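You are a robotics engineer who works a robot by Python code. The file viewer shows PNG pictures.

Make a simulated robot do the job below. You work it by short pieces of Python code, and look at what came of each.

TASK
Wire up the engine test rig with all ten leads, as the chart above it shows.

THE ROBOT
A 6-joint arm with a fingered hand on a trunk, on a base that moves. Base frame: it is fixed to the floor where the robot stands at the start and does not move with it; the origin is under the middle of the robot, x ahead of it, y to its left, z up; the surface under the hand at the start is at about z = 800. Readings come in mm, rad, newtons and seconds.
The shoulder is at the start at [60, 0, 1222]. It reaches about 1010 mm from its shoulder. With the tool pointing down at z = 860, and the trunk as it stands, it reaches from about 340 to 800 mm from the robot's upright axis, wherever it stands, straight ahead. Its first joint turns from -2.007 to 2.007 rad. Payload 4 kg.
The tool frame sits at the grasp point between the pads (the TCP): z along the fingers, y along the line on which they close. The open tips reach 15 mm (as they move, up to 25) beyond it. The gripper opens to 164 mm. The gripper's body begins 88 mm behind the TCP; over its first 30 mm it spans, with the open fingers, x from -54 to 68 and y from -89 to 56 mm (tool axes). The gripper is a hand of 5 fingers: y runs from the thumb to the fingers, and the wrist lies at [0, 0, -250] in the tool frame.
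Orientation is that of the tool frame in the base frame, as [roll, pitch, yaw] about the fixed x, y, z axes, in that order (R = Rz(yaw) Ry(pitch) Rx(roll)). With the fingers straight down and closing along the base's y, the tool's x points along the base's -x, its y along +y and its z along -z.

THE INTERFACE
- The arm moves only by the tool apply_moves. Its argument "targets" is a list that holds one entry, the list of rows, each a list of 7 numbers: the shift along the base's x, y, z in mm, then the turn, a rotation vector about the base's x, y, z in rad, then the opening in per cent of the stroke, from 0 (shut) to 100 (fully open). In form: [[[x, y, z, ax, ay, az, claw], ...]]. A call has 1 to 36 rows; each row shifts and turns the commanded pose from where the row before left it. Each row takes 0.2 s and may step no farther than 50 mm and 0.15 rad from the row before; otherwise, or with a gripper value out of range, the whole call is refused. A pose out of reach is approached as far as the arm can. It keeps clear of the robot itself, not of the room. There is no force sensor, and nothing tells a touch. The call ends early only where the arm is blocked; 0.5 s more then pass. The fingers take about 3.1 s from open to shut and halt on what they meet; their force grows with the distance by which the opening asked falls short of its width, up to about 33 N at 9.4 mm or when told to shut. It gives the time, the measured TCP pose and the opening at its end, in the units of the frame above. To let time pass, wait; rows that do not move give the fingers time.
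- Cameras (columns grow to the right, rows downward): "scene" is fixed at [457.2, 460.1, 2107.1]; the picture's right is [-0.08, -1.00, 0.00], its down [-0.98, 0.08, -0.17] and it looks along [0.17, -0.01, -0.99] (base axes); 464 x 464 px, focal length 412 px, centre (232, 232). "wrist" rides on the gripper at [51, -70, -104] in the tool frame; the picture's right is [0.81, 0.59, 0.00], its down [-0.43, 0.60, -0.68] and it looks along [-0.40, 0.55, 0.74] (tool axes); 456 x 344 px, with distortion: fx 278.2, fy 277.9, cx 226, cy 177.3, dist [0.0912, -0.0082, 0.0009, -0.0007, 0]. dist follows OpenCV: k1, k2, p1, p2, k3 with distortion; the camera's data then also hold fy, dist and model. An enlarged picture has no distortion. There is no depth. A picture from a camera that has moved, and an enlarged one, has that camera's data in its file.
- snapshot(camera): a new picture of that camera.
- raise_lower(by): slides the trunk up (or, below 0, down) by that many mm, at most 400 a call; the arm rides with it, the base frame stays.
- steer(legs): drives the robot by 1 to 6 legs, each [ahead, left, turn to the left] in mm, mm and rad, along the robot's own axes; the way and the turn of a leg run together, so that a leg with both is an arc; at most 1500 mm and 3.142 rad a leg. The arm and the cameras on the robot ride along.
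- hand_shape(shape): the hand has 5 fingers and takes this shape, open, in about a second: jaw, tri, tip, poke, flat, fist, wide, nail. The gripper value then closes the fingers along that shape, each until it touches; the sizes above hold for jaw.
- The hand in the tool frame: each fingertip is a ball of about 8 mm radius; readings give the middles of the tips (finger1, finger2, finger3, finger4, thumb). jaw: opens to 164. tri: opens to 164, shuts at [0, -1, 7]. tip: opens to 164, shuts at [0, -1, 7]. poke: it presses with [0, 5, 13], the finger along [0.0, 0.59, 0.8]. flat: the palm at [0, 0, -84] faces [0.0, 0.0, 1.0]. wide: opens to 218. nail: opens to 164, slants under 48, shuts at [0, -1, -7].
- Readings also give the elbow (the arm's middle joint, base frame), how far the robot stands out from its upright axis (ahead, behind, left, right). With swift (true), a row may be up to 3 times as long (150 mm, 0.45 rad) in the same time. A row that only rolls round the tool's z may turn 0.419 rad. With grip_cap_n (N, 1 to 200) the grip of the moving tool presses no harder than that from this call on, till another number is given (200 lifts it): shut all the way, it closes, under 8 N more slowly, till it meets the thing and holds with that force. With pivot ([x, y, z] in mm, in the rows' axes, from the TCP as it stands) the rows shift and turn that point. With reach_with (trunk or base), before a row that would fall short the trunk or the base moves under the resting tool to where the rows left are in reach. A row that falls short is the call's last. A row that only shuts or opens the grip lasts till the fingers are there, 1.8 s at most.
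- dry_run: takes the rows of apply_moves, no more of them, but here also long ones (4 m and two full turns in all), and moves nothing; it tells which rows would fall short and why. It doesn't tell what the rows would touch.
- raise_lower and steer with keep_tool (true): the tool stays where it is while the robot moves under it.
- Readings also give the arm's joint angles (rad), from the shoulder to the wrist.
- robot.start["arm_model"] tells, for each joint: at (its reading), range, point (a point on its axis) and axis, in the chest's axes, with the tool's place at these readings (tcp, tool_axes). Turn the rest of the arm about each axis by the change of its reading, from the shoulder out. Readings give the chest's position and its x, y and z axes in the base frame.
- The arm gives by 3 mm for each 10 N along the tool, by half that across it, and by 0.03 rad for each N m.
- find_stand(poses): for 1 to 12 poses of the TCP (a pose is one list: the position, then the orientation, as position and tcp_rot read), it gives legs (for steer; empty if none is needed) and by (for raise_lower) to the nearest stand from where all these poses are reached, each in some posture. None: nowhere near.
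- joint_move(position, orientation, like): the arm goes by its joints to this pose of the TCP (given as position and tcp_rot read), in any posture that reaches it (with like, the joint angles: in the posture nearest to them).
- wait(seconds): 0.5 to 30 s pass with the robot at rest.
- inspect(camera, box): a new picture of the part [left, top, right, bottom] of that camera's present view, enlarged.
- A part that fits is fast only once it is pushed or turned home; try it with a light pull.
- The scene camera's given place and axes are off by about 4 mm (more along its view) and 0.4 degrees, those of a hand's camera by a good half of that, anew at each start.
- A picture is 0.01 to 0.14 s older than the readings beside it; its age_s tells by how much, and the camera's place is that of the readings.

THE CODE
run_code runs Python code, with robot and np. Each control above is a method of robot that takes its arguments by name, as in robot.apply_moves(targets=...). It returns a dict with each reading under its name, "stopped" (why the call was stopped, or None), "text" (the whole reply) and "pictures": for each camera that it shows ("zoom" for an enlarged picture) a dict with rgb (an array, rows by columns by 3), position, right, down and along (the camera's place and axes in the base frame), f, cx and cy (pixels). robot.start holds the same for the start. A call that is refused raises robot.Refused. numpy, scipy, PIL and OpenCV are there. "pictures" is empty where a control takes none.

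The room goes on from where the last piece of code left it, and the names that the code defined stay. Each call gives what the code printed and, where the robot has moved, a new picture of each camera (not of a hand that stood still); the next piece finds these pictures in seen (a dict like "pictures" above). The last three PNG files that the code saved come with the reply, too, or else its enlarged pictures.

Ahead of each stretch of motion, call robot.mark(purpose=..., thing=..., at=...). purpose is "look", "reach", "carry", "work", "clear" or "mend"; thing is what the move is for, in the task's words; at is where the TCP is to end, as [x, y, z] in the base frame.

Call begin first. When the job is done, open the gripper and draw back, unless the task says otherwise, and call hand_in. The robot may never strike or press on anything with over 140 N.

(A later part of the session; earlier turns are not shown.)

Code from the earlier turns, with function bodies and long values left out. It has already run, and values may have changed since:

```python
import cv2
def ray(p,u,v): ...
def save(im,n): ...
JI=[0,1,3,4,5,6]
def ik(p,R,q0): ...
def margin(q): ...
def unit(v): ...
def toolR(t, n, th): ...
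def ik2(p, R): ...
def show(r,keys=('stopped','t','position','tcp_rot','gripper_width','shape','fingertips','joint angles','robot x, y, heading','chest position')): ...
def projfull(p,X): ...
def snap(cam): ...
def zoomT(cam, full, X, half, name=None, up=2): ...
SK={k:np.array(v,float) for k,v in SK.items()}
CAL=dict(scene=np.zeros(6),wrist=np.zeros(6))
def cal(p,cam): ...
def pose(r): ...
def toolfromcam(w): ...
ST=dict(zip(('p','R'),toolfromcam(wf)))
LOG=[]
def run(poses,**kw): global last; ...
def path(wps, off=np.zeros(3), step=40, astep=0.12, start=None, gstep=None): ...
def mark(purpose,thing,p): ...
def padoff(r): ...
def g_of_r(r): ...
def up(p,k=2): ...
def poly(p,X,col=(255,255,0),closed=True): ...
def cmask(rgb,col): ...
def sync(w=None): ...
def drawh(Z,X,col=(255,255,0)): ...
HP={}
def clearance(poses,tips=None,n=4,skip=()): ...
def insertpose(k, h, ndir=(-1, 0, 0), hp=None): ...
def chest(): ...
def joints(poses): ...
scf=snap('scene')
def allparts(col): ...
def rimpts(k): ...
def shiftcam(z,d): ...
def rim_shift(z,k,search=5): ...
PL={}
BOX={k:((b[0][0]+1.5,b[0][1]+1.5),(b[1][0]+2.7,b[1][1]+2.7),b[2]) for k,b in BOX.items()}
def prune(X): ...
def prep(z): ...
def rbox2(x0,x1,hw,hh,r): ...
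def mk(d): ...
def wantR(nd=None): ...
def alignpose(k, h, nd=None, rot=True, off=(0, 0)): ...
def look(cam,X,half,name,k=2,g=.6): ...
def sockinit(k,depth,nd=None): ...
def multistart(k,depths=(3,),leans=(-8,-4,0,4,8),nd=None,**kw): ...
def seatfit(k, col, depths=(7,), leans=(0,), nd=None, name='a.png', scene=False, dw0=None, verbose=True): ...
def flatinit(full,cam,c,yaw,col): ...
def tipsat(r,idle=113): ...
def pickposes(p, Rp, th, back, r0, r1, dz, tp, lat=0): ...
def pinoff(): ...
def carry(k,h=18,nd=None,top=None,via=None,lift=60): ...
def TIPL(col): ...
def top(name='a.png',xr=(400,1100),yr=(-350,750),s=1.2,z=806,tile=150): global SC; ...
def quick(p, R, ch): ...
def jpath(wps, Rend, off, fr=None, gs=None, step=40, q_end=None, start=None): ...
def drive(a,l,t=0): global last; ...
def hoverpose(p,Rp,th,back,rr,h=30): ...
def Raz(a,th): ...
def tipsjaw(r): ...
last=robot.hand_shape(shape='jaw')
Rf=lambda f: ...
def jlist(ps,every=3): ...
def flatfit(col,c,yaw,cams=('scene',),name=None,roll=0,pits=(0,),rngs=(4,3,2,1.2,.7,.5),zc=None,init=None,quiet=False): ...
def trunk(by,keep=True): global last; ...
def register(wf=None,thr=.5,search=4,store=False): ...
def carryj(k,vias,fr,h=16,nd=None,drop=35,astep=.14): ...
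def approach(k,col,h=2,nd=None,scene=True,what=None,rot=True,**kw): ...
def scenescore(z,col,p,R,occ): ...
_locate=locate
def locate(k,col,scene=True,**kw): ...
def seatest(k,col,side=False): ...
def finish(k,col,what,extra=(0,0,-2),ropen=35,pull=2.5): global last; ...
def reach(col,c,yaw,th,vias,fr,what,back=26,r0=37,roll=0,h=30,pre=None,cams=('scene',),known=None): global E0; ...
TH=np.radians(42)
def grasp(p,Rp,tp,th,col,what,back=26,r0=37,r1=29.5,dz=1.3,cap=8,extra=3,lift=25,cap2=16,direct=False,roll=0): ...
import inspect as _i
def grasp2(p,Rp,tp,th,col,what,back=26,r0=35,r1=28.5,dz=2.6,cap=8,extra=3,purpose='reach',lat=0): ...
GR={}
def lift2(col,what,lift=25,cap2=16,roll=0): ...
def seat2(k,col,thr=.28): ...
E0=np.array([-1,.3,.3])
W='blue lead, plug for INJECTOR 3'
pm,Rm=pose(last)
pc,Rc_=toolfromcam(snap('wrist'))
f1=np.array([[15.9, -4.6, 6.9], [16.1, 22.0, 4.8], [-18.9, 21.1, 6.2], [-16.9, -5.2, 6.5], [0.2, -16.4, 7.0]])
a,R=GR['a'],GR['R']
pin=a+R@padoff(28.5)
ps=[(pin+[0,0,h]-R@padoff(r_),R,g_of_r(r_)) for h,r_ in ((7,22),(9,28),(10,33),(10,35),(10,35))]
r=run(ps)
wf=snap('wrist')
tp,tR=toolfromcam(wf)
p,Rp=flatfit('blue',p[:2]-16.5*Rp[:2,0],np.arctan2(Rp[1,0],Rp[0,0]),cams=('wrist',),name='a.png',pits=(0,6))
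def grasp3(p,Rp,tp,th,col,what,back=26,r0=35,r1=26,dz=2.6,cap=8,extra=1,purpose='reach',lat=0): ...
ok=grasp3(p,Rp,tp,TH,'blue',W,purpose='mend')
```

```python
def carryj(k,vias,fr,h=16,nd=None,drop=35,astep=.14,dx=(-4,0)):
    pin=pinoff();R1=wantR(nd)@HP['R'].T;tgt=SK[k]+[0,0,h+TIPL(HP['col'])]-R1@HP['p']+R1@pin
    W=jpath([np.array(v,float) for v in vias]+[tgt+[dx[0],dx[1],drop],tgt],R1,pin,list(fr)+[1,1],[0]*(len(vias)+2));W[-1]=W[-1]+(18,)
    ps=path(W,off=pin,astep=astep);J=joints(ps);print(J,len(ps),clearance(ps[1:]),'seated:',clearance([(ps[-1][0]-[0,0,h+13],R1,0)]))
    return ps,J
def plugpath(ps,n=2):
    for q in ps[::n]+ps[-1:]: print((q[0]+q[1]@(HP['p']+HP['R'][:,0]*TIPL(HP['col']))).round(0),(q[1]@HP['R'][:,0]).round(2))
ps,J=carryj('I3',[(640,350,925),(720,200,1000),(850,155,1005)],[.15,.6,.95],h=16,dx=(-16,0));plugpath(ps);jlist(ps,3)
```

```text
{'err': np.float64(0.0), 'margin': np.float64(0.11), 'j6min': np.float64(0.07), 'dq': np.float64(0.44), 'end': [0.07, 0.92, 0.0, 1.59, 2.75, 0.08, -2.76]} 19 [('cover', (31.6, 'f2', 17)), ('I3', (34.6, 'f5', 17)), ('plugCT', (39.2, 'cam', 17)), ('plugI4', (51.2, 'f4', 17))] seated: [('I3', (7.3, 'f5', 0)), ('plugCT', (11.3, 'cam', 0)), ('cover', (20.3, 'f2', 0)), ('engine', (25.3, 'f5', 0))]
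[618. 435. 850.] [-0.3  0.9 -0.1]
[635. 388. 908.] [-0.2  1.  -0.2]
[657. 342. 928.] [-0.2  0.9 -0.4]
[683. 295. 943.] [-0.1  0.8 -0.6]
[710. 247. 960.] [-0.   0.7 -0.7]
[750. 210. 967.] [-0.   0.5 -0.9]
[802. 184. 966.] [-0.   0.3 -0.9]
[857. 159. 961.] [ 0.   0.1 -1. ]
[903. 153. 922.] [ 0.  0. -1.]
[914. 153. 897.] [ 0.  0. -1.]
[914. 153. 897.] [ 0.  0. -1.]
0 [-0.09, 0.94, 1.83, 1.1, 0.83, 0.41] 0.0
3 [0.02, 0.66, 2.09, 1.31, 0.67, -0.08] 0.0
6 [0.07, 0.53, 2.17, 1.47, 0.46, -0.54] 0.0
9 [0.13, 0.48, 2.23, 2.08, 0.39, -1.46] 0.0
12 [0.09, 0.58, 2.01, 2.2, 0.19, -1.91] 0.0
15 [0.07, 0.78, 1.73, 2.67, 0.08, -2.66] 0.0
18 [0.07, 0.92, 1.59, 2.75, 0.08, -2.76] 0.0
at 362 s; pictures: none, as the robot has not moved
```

```python
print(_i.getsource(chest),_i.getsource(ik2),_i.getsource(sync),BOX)
c0,Rc0=chest()
for k in ('I3','I2','I1','U1'):
    pp,RR=insertpose(k,0)
    for dz in (0,-120,-200,-280):
        q,e=ik2(Rc0.T@(pp-c0-[0,0,dz]),Rc0.T@RR);print(k,dz,q[JI].round(2),round(e,1),round(margin(q),2))
```

```text
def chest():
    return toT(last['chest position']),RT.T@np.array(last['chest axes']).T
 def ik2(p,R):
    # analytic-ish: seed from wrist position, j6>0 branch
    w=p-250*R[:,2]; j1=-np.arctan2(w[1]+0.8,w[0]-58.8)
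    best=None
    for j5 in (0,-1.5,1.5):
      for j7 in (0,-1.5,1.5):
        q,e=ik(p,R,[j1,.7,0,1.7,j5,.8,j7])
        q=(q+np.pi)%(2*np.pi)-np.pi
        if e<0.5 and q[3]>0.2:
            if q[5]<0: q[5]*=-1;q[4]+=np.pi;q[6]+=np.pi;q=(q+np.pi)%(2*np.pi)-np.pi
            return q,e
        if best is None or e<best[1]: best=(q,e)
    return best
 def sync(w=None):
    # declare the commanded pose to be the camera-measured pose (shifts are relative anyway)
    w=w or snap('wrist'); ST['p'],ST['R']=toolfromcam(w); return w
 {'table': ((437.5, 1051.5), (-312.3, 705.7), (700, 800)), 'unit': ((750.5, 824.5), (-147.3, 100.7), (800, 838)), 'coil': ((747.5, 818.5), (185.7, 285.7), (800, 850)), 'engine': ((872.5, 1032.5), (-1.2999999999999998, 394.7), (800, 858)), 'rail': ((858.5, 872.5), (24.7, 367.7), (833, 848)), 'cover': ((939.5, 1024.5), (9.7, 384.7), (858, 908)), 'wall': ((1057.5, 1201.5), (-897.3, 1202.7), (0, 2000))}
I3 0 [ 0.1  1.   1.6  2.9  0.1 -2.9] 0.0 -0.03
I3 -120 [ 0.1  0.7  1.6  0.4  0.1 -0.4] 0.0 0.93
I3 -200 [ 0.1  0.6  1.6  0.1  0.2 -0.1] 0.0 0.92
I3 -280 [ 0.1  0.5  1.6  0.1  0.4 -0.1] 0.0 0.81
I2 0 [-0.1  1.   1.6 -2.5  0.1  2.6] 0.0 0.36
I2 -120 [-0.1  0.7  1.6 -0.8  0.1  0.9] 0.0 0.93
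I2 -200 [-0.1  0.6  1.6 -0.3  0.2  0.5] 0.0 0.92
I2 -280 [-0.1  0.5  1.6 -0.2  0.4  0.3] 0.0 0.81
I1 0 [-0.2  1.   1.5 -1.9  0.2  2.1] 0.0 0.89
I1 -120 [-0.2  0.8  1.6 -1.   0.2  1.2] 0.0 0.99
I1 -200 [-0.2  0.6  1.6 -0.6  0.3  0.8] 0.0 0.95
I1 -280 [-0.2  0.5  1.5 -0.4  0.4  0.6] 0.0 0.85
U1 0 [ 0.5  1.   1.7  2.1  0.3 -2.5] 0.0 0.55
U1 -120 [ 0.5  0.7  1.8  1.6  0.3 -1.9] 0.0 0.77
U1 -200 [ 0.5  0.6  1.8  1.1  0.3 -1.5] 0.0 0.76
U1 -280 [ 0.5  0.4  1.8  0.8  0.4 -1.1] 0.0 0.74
at 362 s; pictures: none, as the robot has not moved
```

```python
q=np.array(last['joint angles'])
for dz in (0,-100,-200,-250,-280):
    q,e=ik(Rc0.T@(ST['p']-c0-[0,0,dz]),Rc0.T@ST['R'],q);print(dz,q[JI].round(2),round(e,1),round(margin(q),2))
# later picks with the low trunk
for nm,c,yaw in (('B4L',(675,445),90),('B1R',(597,-78),-90),('B1L',(610,500),90),('blkR',(541,107),-90),('blkL',(541,592),90),('R4R',(573,-208),-90),('R1R',(461,-245),-90),('R1L',(520,380),90)):
    t=np.array([np.cos(np.radians(yaw)),np.sin(np.radians(yaw)),0]);R=toolR(t,[0,0,1],TH);pp=np.array([*c,809])-t*10-R@padoff(30)
    for dz in (0,-150,-250):
        q,e=ik2(Rc0.T@(pp-c0-[0,0,dz]),Rc0.T@R);print(nm,dz,q[JI].round(2).tolist(),round(e,1),round(margin(q),2))
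```

```text
0 [-0.1  1.   1.8  1.1  0.9  0.5] 0.0 0.55
-100 [-0.1  0.8  1.9  1.   0.9  0.7] 0.0 0.48
-200 [-0.1  0.6  1.9  0.9  1.   0.8] 0.0 0.37
-250 [-0.1  0.5  1.9  0.8  1.1  0.9] 0.0 0.3
-280 [-0.1  0.4  1.9  0.8  1.1  0.9] 0.0 0.26
B4L 0 [-0.16, 1.07, 1.69, 1.3, 0.76, 0.56] 0.0 0.66
B4L -150 [-0.16, 0.72, 1.84, 1.12, 0.83, 0.83] 0.0 0.59
B4L -250 [-0.16, 0.51, 1.86, 0.98, 0.92, 1.03] 0.0 0.5
B1R 0 [0.25, 1.0, 1.92, -1.58, 0.7, -0.34] 0.0 0.65
B1R -150 [0.25, 0.6, 2.08, -1.31, 0.73, -0.69] 0.0 0.49
B1R -250 [0.25, 0.37, 2.1, -1.1, 0.81, -0.98] 0.0 0.47
B1L 0 [-0.3, 1.02, 1.86, 1.56, 0.7, 0.4] 0.0 0.7
B1L -150 [-0.3, 0.63, 2.02, 1.3, 0.73, 0.74] 0.0 0.54
B1L -250 [-0.3, 0.41, 2.04, 1.1, 0.8, 1.02] 0.0 0.52
blkR 0 [-0.19, 0.95, 2.11, -1.31, 0.75, -0.12] 0.0 0.46
blkR -150 [-0.19, 0.51, 2.28, -1.06, 0.85, -0.46] 0.0 0.28
blkR -250 [-0.19, 0.24, 2.3, -0.9, 0.99, -0.73] 0.0 0.26
blkL 0 [-0.55, 0.99, 1.94, 1.88, 0.65, 0.3] 0.0 0.62
blkL -150 [-0.55, 0.59, 2.11, 1.56, 0.61, 0.7] 0.0 0.46
blkL -250 [-0.55, 0.35, 2.13, 1.26, 0.65, 1.06] 0.0 0.44
R4R 0 [0.53, 1.03, 1.82, -1.77, 0.62, -0.43] 0.0 0.74
R4R -150 [0.53, 0.65, 1.98, -1.47, 0.61, -0.81] 0.0 0.58
R4R -250 [0.53, 0.43, 2.0, -1.2, 0.66, -1.14] 0.0 0.57
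R1R 0 [0.76, 0.97, 2.03, -2.2, 0.64, -0.17] 0.0 0.54
R1R -150 [0.76, 0.55, 2.2, -1.86, 0.53, -0.59] 0.0 0.37
R1R -250 [0.76, 0.29, 2.22, -1.44, 0.51, -1.06] 0.0 0.35
R1L 0 [-0.05, 0.94, 2.18, 1.59, 0.73, 0.03] 0.0 0.38
R1L -150 [-0.05, 0.47, 2.36, 1.28, 0.77, 0.45] 0.0 0.2
R1L -250 [-0.05, 0.18, 2.39, 1.05, 0.88, 0.78] 0.0 0.18
at 362 s; pictures: none, as the robot has not moved
```

```python
mark('carry',W,ST['p']);trunk(-250,True)
show(last,('fingertips',))
locate(None,'blue',scene=False,name='a.png')
ps,J=carryj('I3',[(640,350,925),(720,200,1000),(850,155,1005)],[.15,.6,.95],h=16,dx=(-16,0));plugpath(ps);jlist(ps,3)
top('b.png',xr=(560,1080),yr=(-200,520),s=1.5,z=880)
```

```text
trunk None 366.5 [105.2 203.9 996.2] [-0.113, 0.452, 0.0, 1.892, 0.824, 1.114, 0.904]
fingertips [[12.0, -3.4, 1.8], [15.0, 9.4, 2.7], [-15.8, 11.4, 3.1], [-11.9, -4.2, 1.6], [0.2, -11.1, 1.5]]
theta 50.5 yaw -0.6 roll -2.8 q 98/98 tips [-27.3 -15.5   3.4] [-27.9  15.4   3.1] [-15.   -1.6  20.7] dw [-0.  0. -0.] []
{'err': np.float64(0.0), 'margin': np.float64(0.32), 'j6min': np.float64(0.38), 'dq': np.float64(0.11), 'end': [0.07, 0.51, 0.0, 1.56, 0.07, 0.38, -0.08]} 18 [('cover', (31.6, 'f2', 16)), ('I3', (34.9, 'f5', 16)), ('plugCT', (40.7, 'cam', 16)), ('plugI4', (51.3, 'f4', 16))] seated: [('I3', (7.6, 'f5', 0)), ('plugCT', (12.7, 'cam', 0)), ('cover', (20.1, 'f2', 0)), ('engine', (26.0, 'f5', 0))]
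[618. 435. 848.] [-0.3  0.9 -0.2]
[631. 389. 901.] [-0.2  0.9 -0.3]
[656. 336. 925.] [-0.2  0.8 -0.5]
[685. 282. 943.] [-0.2  0.7 -0.7]
[717. 228. 963.] [-0.1  0.6 -0.8]
[769. 196. 965.] [-0.1  0.4 -0.9]
[827. 169. 966.] [-0.   0.2 -1. ]
[886. 154. 941.] [ 0.  0. -1.]
[910. 153. 905.] [ 0.  0. -1.]
[914. 153. 897.] [ 0.  0. -1.]
0 [-0.1, 0.41, 1.91, 0.8, 1.09, 0.88] 0.0
3 [-0.03, 0.15, 1.98, 0.64, 0.98, 0.72] 0.0
6 [0.03, 0.06, 1.97, 0.44, 0.83, 0.54] 0.0
9 [0.08, 0.06, 1.95, 0.32, 0.64, 0.27] 0.0
12 [0.07, 0.22, 1.79, 0.15, 0.47, 0.05] 0.0
15 [0.07, 0.46, 1.58, 0.07, 0.41, -0.08] 0.0
at 370 s; pictures: scene, wrist, a.png, b.png
```

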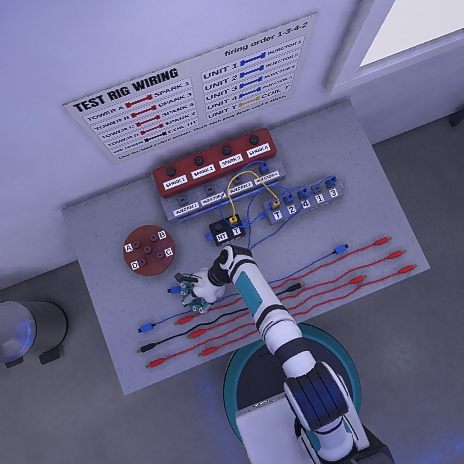

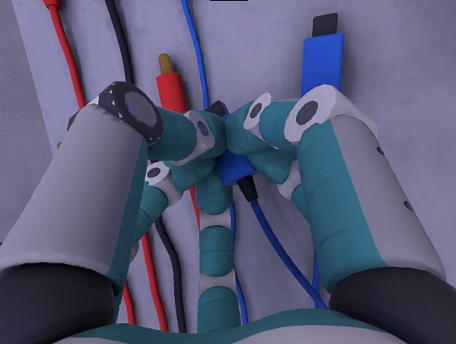

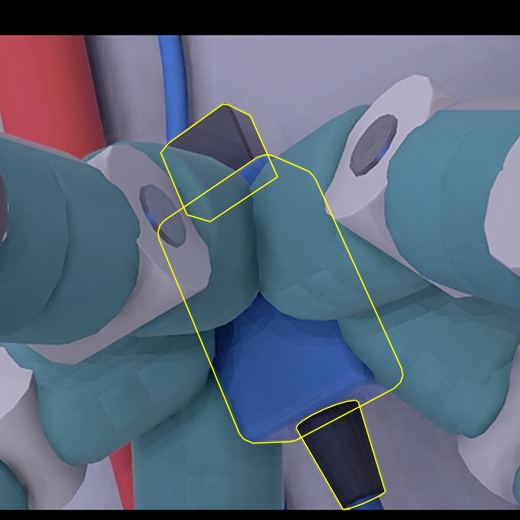

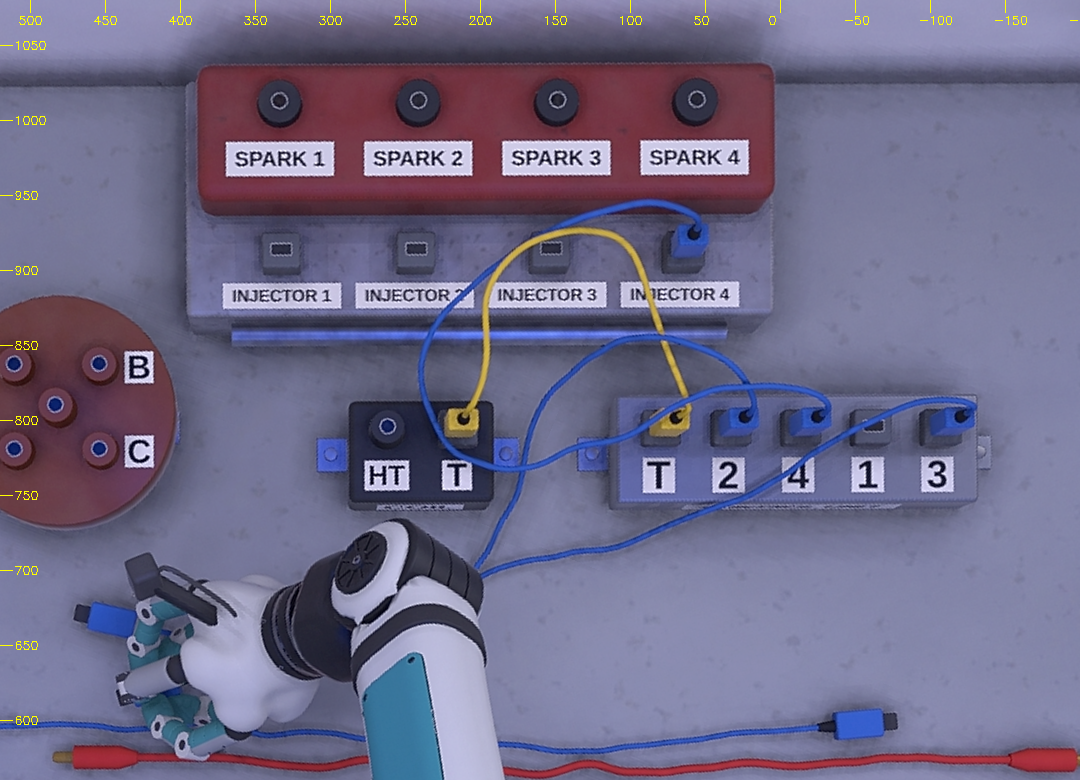

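```python
mark('carry',W,ps[-1][0]);r=run(ps);show(r,('fingertips',))
locate('I3','blue',ths=(-4,3,10))
look('wrist',SK['I3']+[0,0,10],35,'b.png',1,.5)
top('c.png',xr=(560,1080),yr=(-200,520),s=1.5,z=880)
```

```text
t 374.6 err [-0.4  1.  -0.5] rot mrad [ 4.7 -4.5  4.4] w 20.8 q [0.068, 0.504, 0.0, 1.571, 0.096, 0.375, -0.106]
fingertips [[11.4, -4.4, 3.0], [14.9, 8.8, 4.0], [-14.7, 10.0, 4.6], [-12.6, -3.9, 2.5], [0.0, -8.3, 2.3]]
coarse s 2.5 score 997.0 at 0 810.0
theta 57.8 yaw -0.7 roll -1.0 q 160/164 tips [-28.7 -15.3   3.4] [-28.5  14.3   2.6] [-20.8  -0.8  19.1] dw [-0.4 -0.9  0.5] []
  tip-sock [ 5.5  0.7 12.9] lean [ 7.3 -0.1] twist -1.7 pin-sock [-2.5  1.4 51.8]
at 379 s; pictures: scene, wrist, a.png, b.png, c.png
```

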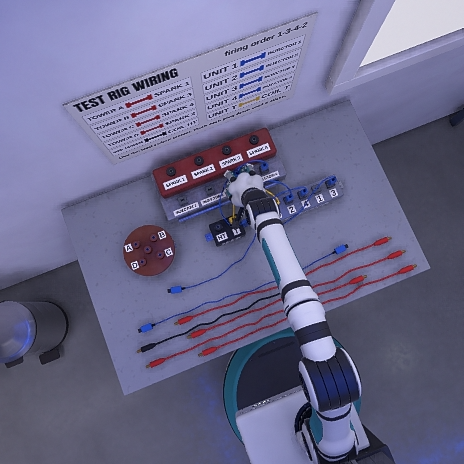

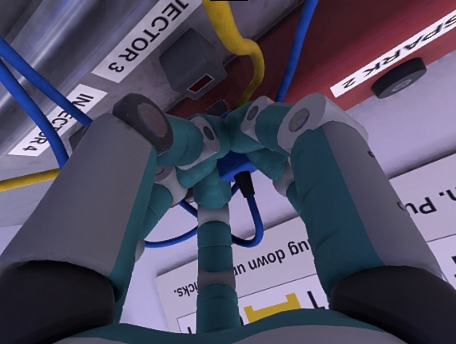

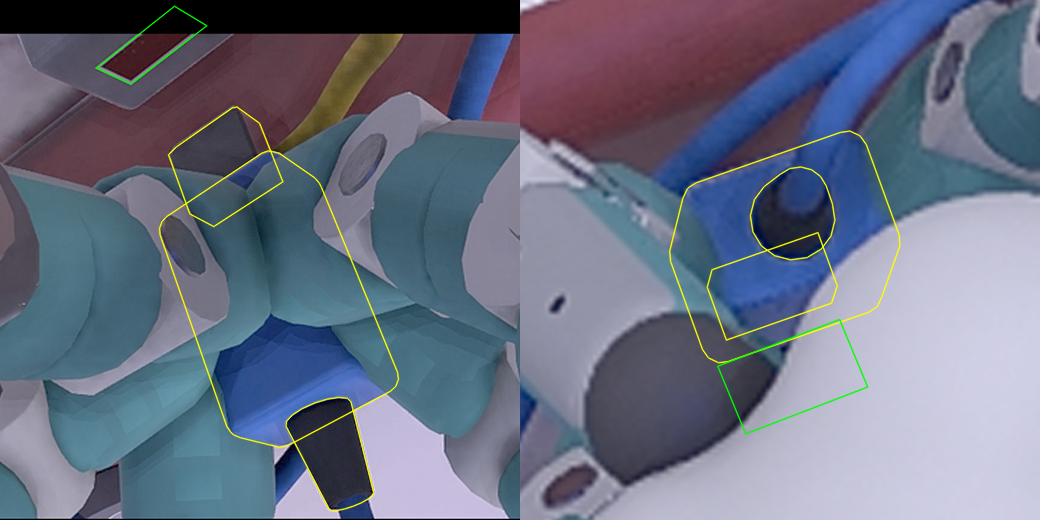

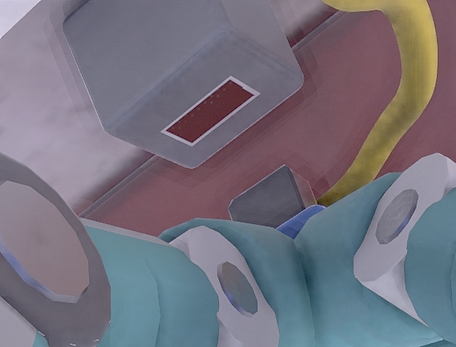

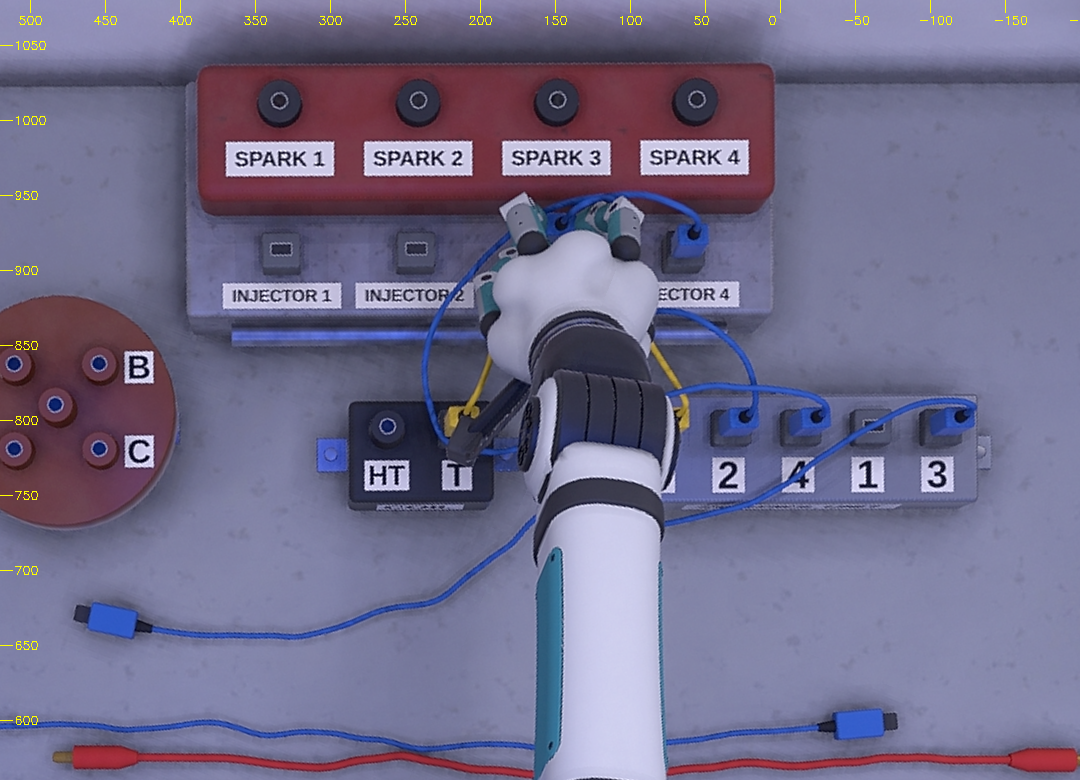

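```python
Z=look('wrist',SK['I3']+[6,8,22],16,'a.png',2,.5)
hsv=cv2.cvtColor(Z['rgb'],cv2.COLOR_RGB2HSV);m=cmask(Z['rgb'],'yellow')
print(Z['position'],PL['p'])
for v in range(0,Z['rgb'].shape[0],40):
    u=np.where(m[v])[0]
    if len(u)>5:
        o,d=ray(Z,u.mean(),v);print(v,u.min(),u.max(),[(o+d*(X-o[0])/d[0]).round(1).tolist() for X in (915,925,930)])
```

```text
[785.6 209.4 966.9] [918.2 153.4 904.7]
0 665 793 [[915.0, 179.5, 898.8], [925.0, 177.2, 893.5], [930.0, 176.0, 890.9]]
40 640 762 [[915.0, 177.8, 899.6], [925.0, 175.3, 894.4], [930.0, 174.1, 891.8]]
80 616 727 [[915.0, 176.1, 900.5], [925.0, 173.6, 895.4], [930.0, 172.3, 892.8]]
120 594 700 [[915.0, 174.6, 901.5], [925.0, 171.9, 896.4], [930.0, 170.6, 893.9]]
160 571 675 [[915.0, 172.8, 902.3], [925.0, 170.0, 897.4], [930.0, 168.6, 894.9]]
200 543 649 [[915.0, 171.0, 903.2], [925.0, 168.1, 898.3], [930.0, 166.6, 895.8]]
240 507 523 [[915.0, 167.0, 902.6], [925.0, 163.7, 897.6], [930.0, 162.1, 895.1]]
at 381 s; pictures: a.png
```

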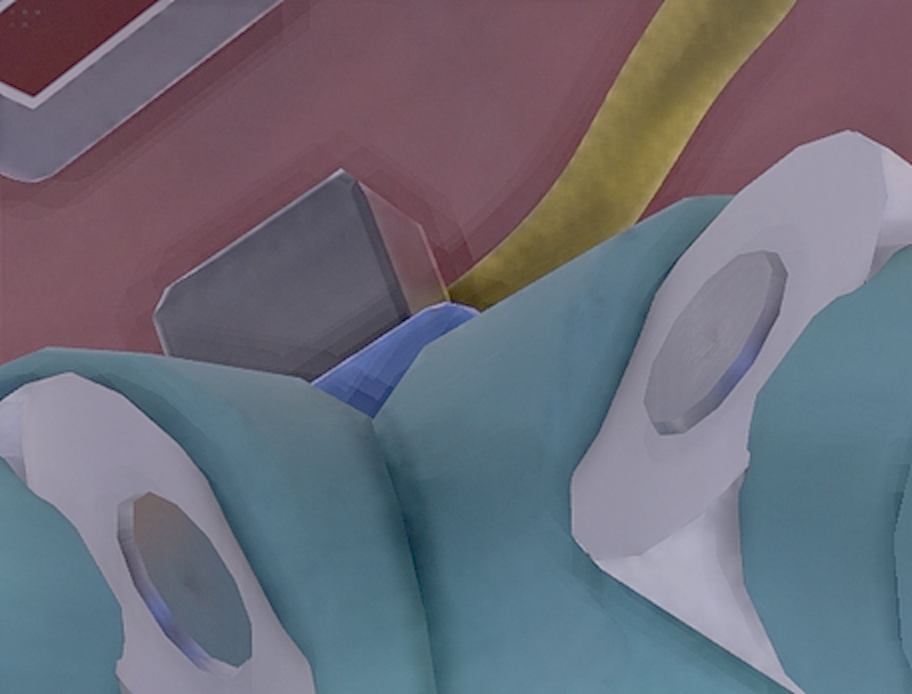

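```python
def locate2(k,col,**kw):
    # register on the target's own rim when the general registration finds nothing
    wf=snap('wrist');dw,ks=register(wf,thr=.45,search=3.5)
    z=cal(zoomT('wrist',cal(wf,'wrist'),SK[k],25),'wrist');d,sc=rim_shift(z,k,3.)
    if k not in ks: dw=d if sc>.28 else PL['dw']
    print('reg',ks,'own rim',d,round(sc,2))
    kw1=dict(kw);kw1.update(name=None,quiet=True);_locate(k,col,scene=False,rim=False,dw0=dw,**kw1)
    w=cal(PL['wf'],'wrist');sd=unit(SK[k]-w['position']);z=cal(zoomT('scene',cal(scf,'scene'),PL['p']-12*PL['R'][:,0],40),'scene')
    S=np.arange(-4,4.1,.5);sc=np.array([scenescore(z,col,PL['p']+s*sd,PL['R'],None) for s in S]);s=S[sc.argmax()]
    print('scene s',s,'score',sc.max(),'at 0',sc[8])
    if sc.max()<250: s=0
    _locate(k,col,scene=False,rim=False,dw0=dw+s*sd,rngs=(.6,.5),name=None,quiet=False)
    ims=[]
    for z in (shiftcam(cal(zoomT('wrist',cal(PL['wf'],'wrist'),PL['p']-PL['R'][:,0]*8,42),'wrist'),PL['dw']),z):
        p,R=PL['p'],PL['R'];Z=dict(z);Z['rgb']=np.clip((z['rgb']/255.)**.6*255,0,255).astype(np.uint8);u,v=projfull(Z,p-R[:,0]*10)[0];h=int((36 if not ims else 28)*z['f']/np.linalg.norm(z['position']-p));kf=520/(2*h)
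        M=np.array([[kf,0,260-kf*(u-.5)-.5],[0,kf,260-kf*(v-.5)-.5]]);Z['rgb']=cv2.warpAffine(Z['rgb'],M,(520,520),flags=cv2.INTER_CUBIC);Z.update(f=z['f']*kf,cx=260+kf*(z['cx']-u),cy=260+kf*(z['cy']-v))
        for X in allparts(col): drawh(Z,X@R.T+p)
        poly(Z,rimpts(k),(0,255,0));ims.append(Z['rgb'])
    save(np.hstack(ims),'a.png');look('wrist',SK[k]+[0,0,6],18,'b.png',1,.5)
g=ST['g'];Wp=[]
for off,h,st in (((-9,0),11,7),((-9,0),4,5),((0,0),3.5,4)):
    p1,R1=alignpose('I3',h,off=off);Wp.append((p1+R1@HP['p'],R1,g,st))
ps=path(Wp,off=HP['p'],astep=.06);print(joints(ps),len(ps),clearance(ps));plugpath(ps,1)
mark('carry',W,ps[-1][0]);r=run(ps);show(r,('fingertips',))
locate2('I3','blue',ths=(0,5))
```

```text
{'err': np.float64(0.0), 'margin': np.float64(0.83), 'j6min': np.float64(0.42), 'dq': np.float64(0.09), 'end': [0.07, 0.57, 0.0, 1.44, 0.07, 0.57, -0.12]} 7 [('cover', (25.3, 'f3', 6)), ('I3', (29.2, 'f5', 6)), ('plugCT', (44.4, 'cam', 0)), ('plugI4', (46.8, 'f4', 6))]
[916. 152. 894.] [ 0.1 -0.  -1. ]
[909. 152. 894.] [ 0. -0. -1.]
[905. 152. 891.] [ 0. -0. -1.]
[905. 152. 887.] [ 0. -0. -1.]
[908. 152. 886.] [ 0. -0. -1.]
[912. 152. 886.] [ 0. -0. -1.]
[914. 152. 886.] [ 0. -0. -1.]
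[914. 152. 886.] [ 0. -0. -1.]
t 382.7 err [-1.6  0.7  0.7] rot mrad [ 5.8 -1.5  4.2] w 15.1 q [0.075, 0.56, 0.0, 1.452, 0.091, 0.569, -0.133]
fingertips [[10.9, -3.7, 4.0], [15.3, 7.2, 5.4], [-14.8, 8.6, 4.9], [-11.8, -4.2, 4.2], [0.0, -7.3, 3.4]]
reg ['S2'] own rim [-0.3  0.6 -0.8] 0.36
scene s 1.0 score -35.0 at 0 -65.0
theta 58.0 yaw 0.1 roll -1.0 q 91/107 tips [-26.4 -15.3   3.3] [-27.7  14.8   2.9] [-20.5  -0.3  16.9] dw [-0.3  0.6 -0.8] []
  tip-sock [-0.9  0.2  4.6] lean [0.2 0.6] twist 0.2 pin-sock [-4.2  0.  42.7]
at 385 s; pictures: scene, wrist, a.png, b.png
```

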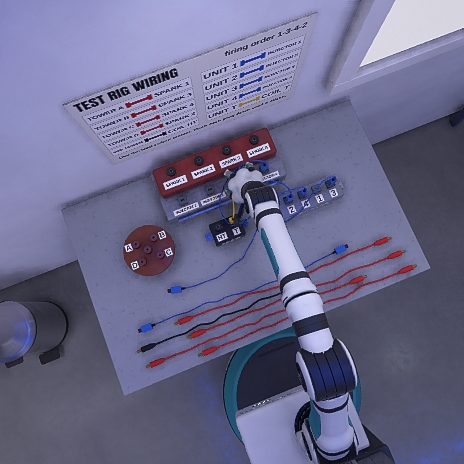

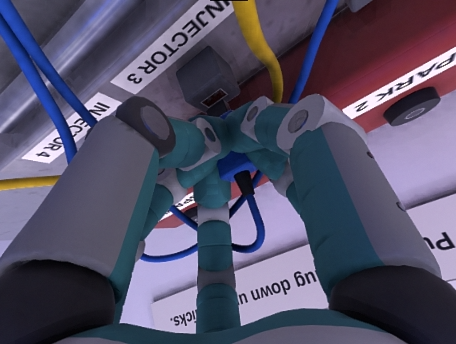

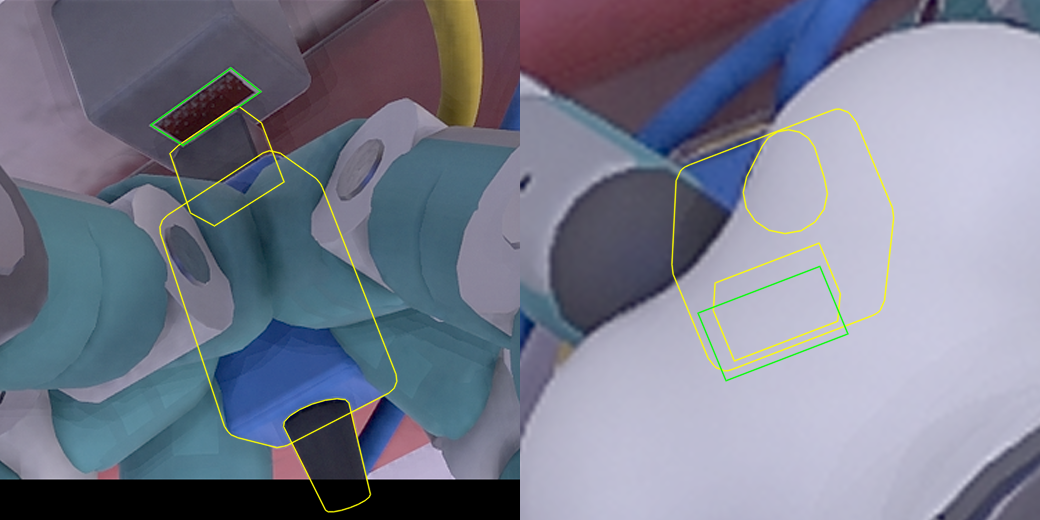

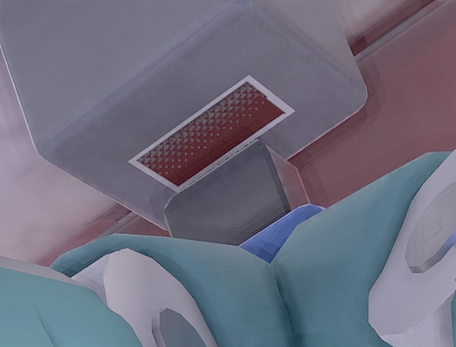

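```python
def enter(k,col,what,depth=7.5,corr=None):
    global E0
    p0=ST['p'].copy();R=ST['R'];E0=pose(last)[0]-p0;d=PL['tip']-SK[k];h=d[2];c=-d*[1,1,0] if corr is None else np.array([*corr,0.])
    zs=[h*.45,h-.3,h+2.5,h+5.2,h+depth] if h>3 else [max(h-.5,.3),h+2.5,h+5.2,h+depth]
    ps=[(p0+c-[0,0,z],R,0) for z in zs]
    mark('work',what,ps[-1][0]);r=run(ps);show(r,('fingertips',));print('gives',pose(r)[0]-ST['p']-E0)
    DW[0]=PL['dw'].copy()
    x=seatfit(k,col,dw0=DW[0],scene=True,depths=(1,4,6.5),leans=(0,));look('wrist',SK[k]+[0,0,4],16,'b.png',1,.5)
DW=[None]
enter('I3','blue',W)
```

```text
t 386.7 err [-1.9  0.4  3.7] rot mrad [ 3.8 -2.5  4.2] w 15.4 q [0.077, 0.571, 0.0, 1.459, 0.096, 0.548, -0.138]
fingertips [[10.9, -3.5, 3.7], [15.3, 7.2, 5.4], [-14.8, 8.6, 4.9], [-11.6, -3.9, 4.2], [0.0, -7.3, 3.4]]
gives [-0.3 -0.3  3. ]
depth 6.4 of 11; top leans X 6.9 Y -3.3 twist -0.3; mouth off [-0.3 -0.2] q 84 114 rim 0.46 [ 0.6 -0.1  1. ] tips-sock [-4.2 15.  32.6] [ -3.6 -15.1  33.4]
at 388 s; pictures: scene, wrist, a.png, b.png
```

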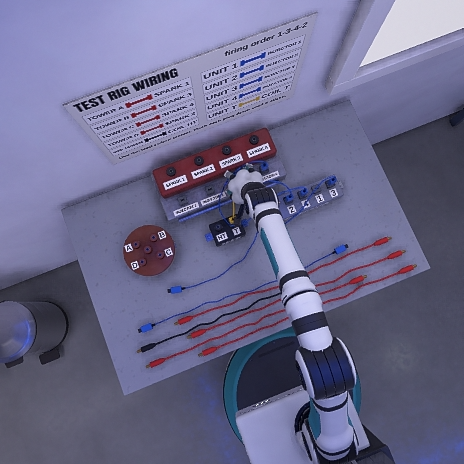

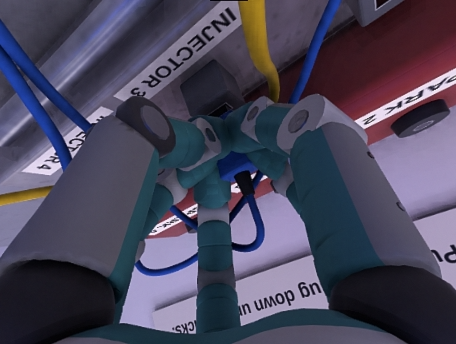

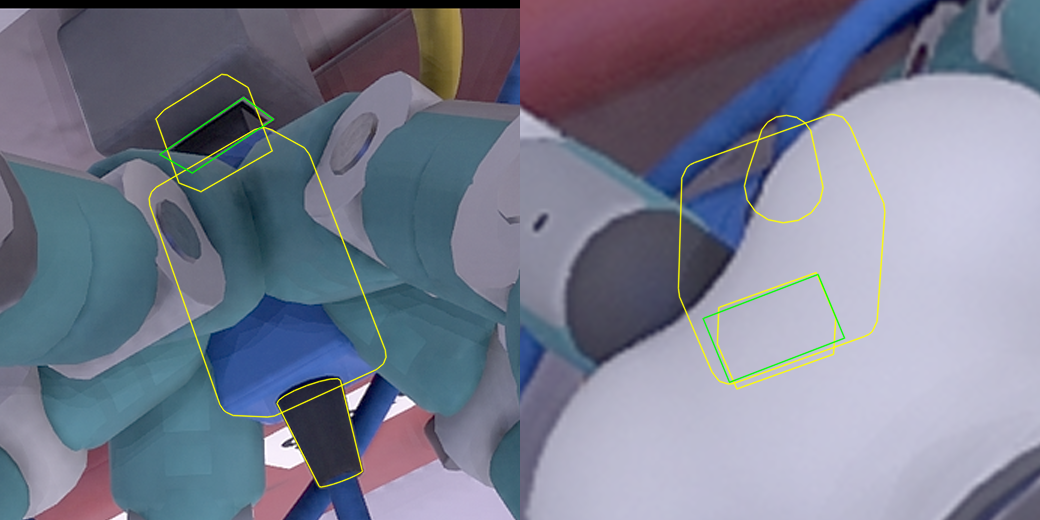

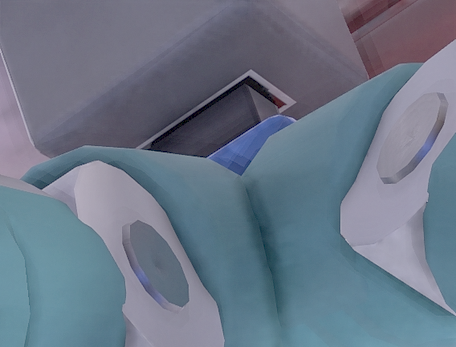

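```python
def press(k,col,what,d=(.5,0,-13),cap=22,n=5):
    p0=ST['p'].copy();R=ST['R']
    ps=[(p0+np.array(d)*f,R,0) for f in ((.12,.35,.6,.82,1) if n==5 else (.3,.7,1))]
    mark('work',what,ps[-1][0]);r=run(ps,grip_cap_n=cap);show(r,('fingertips',));print('gives',pose(r)[0]-ST['p']-E0)
    locate(k,col,scene=False,rim=False,dw0=DW[0],rngs=(2,1.5,1.2,.8,.6,.5),ths=(0,-4,4));look('wrist',SK[k]+[0,0,4],16,'b.png',1,.5)
HP0=dict(HP)
locate('I3','blue',scene=False,rim=False,dw0=np.array([.6,-.1,1]),init=(HP['p'],HP['R']),rngs=(2,1.5,1.2,.8,.6,.5),ths=(0,4,8),name=None)
DW[0]=np.array([.6,-.1,1])
press('I3','blue',W)
```

```text
theta 54.8 yaw 0.2 roll -1.4 q 87/94 tips [-25.9 -14.9   1.8] [-27.3  15.2   1.7] [-19.3   0.1  15.2] dw [ 0.6 -0.1  1. ] []
  tip-sock [-4.   0.8 -4.6] lean [-2.9  0.9] twist 0.7 pin-sock [-3.9  0.  33. ]
t 391.8 err [-1.9  0.5  9.1] rot mrad [  3.7 -11.5   4.2] w 12.8 q [0.075, 0.579, 0.0, 1.47, 0.098, 0.524, -0.141]
fingertips [[11.1, -4.4, 3.9], [15.3, 7.2, 5.4], [-14.5, 7.9, 4.0], [-11.6, -3.9, 4.2], [-0.1, 0.7, -1.9]]
gives [-0.4 -0.2  8.4]
theta 58.9 yaw 0.0 roll -0.7 q 95/97 tips [-26.4 -15.    3.6] [-28.   14.8   4.1] [-29.3   0.3  13.1] dw [ 0.6 -0.1  1. ] []
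  tip-sock [  0.8   0.5 -10.4] lean [1.7 0.4] twist -0.2 pin-sock [-4.2  0.3 27.7]
at 392 s; pictures: scene, wrist, a.png, b.png
```

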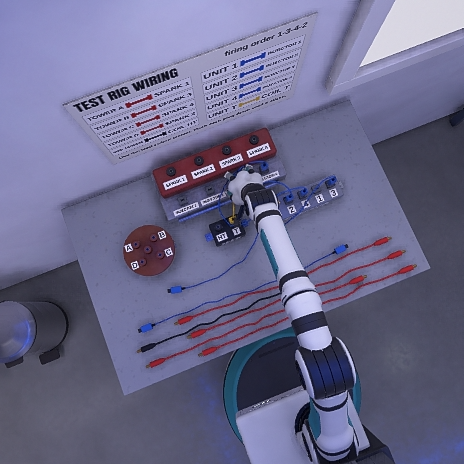

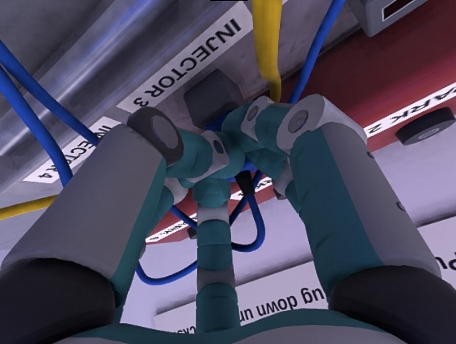

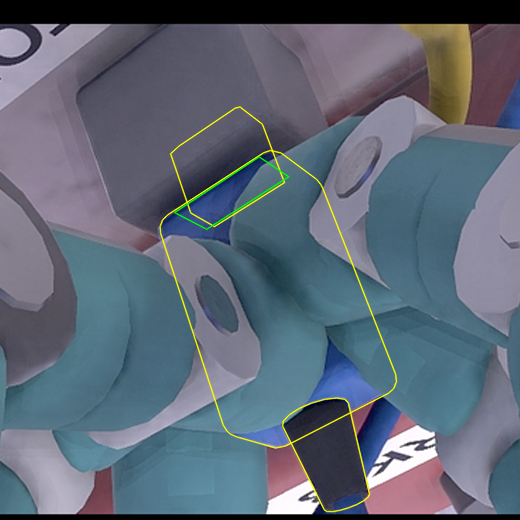

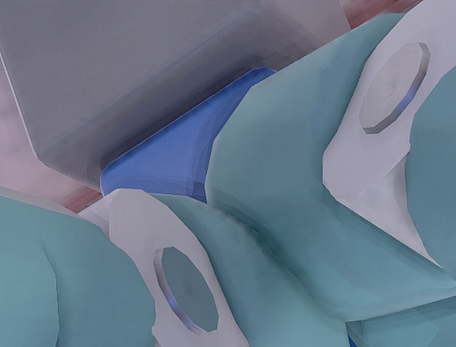

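```python
finish('I3','blue',W,extra=(0,0,-2.5))
show(last,('fingertips',))
x=seatfit('I3','blue',dw0=DW[0],scene=False,depths=(9.5,11.5),leans=(0,))
top('c.png',xr=(560,1080),yr=(-200,520),s=1.5,z=880)
```

```text
t 392.3 err [-2.2  0.8 11.5] rot mrad [  3.7 -11.5   4.2] w 10.9 q [0.075, 0.579, 0.0, 1.471, 0.098, 0.52, -0.14]
t 393.6 err [-1.   0.2 -0.5] rot mrad [ 2.8 -2.5  5.2] w 4.7 q [0.075, 0.572, 0.0, 1.468, 0.094, 0.541, -0.138]
t 395.0 err [0.7 0.1 1.6] rot mrad [ 2.8 -2.5  5.2] w 46.2 q [0.077, 0.531, 0.0, 1.513, 0.096, 0.538, -0.141]
fingertips [[28.1, -9.4, 6.1], [15.3, 25.6, 4.0], [-13.4, 24.9, 3.3], [-28.4, -10.0, 6.5], [0.6, -31.6, 7.2]]
depth 9.8 of 11; top leans X -4.0 Y -2.4 twist -1.8; mouth off [ 0.4 -0.6] q 185 196 rim 0.18 [ 0.6 -0.1  1. ] tips-sock [-1.9 15.2 47. ] [ -3.2 -13.5  46.9]
at 395 s; pictures: scene, wrist, b.png, a.png, c.png
```

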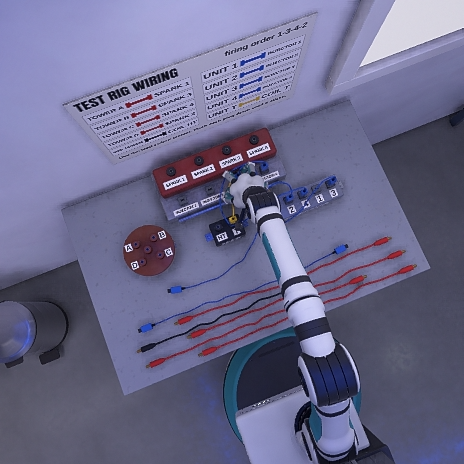

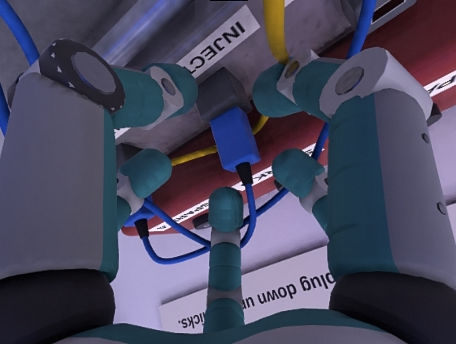

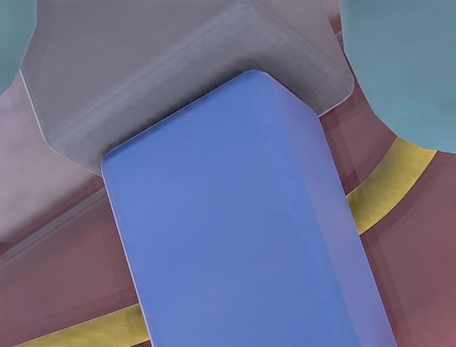

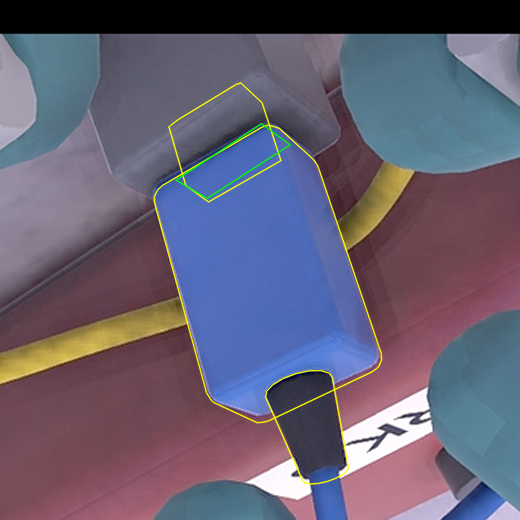

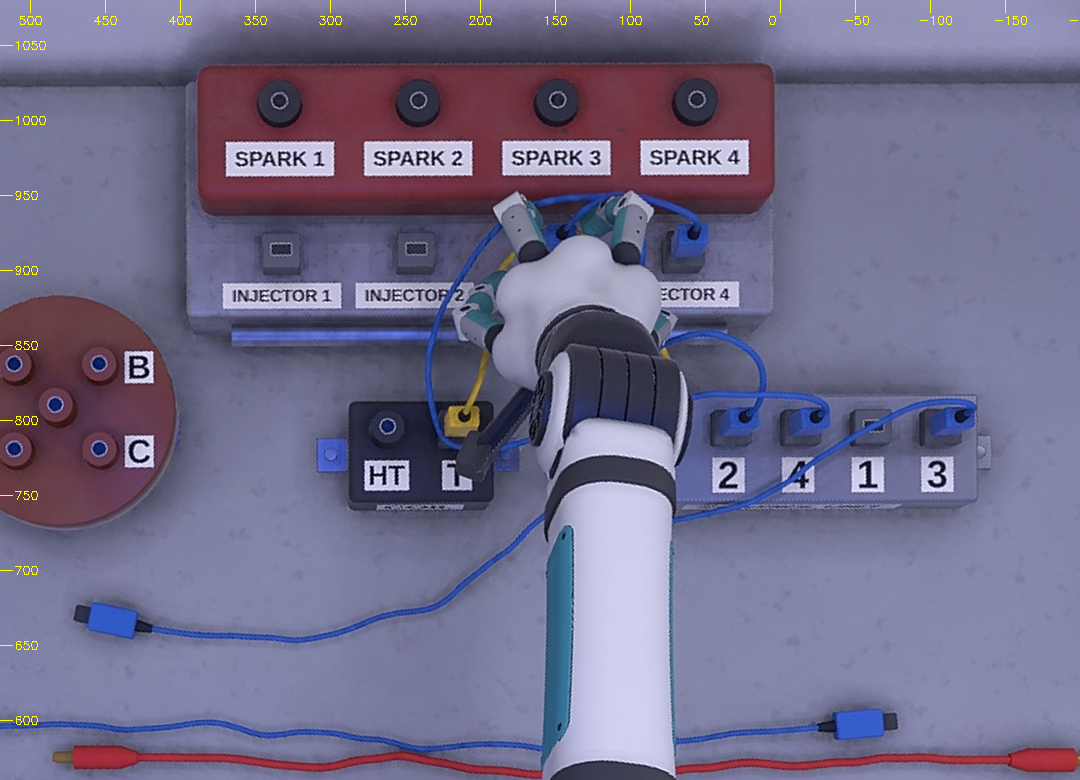

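```python
wf=snap('wrist');ZI3=cal(zoomT('wrist',cal(wf,'wrist'),SK['I3']+[0,0,10],36),'wrist')
Z=look('scene',SK['I1'],22,'b.png',2,.6)
for a in (12,13): poly(Z,SK['I1']+np.array([[a,a,0],[a,-a,0],[-a,-a,0],[-a,a,0]]),(0,255,0))
Z2=up(ZI3,2);Z2['rgb']=np.clip((Z2['rgb']/255.)**.55*255,0,255).astype(np.uint8)
def rbox(c,h,r):
    u=np.array([[np.cos(a)*np.cos(e),np.sin(a)*np.cos(e),np.sin(e)] for a in np.linspace(0,2*np.pi,24,endpoint=False) for e in np.linspace(-np.pi/2,np.pi/2,9)])
    return np.array(c)+np.where(u>=0,1,-1)*(np.array(h)-r)+u*r
drawh(Z2,rbox(SK['I3']-[0,0,15],(13,13,15),2.))
Rw=wantR()
for X in allparts('blue')[::2]: drawh(Z2,X@Rw.T+SK['I3'])
save(Z2['rgb'],'a.png');save(Z['rgb'],'b.png')
```

```text
at 395 s; pictures: a.png, b.png
```

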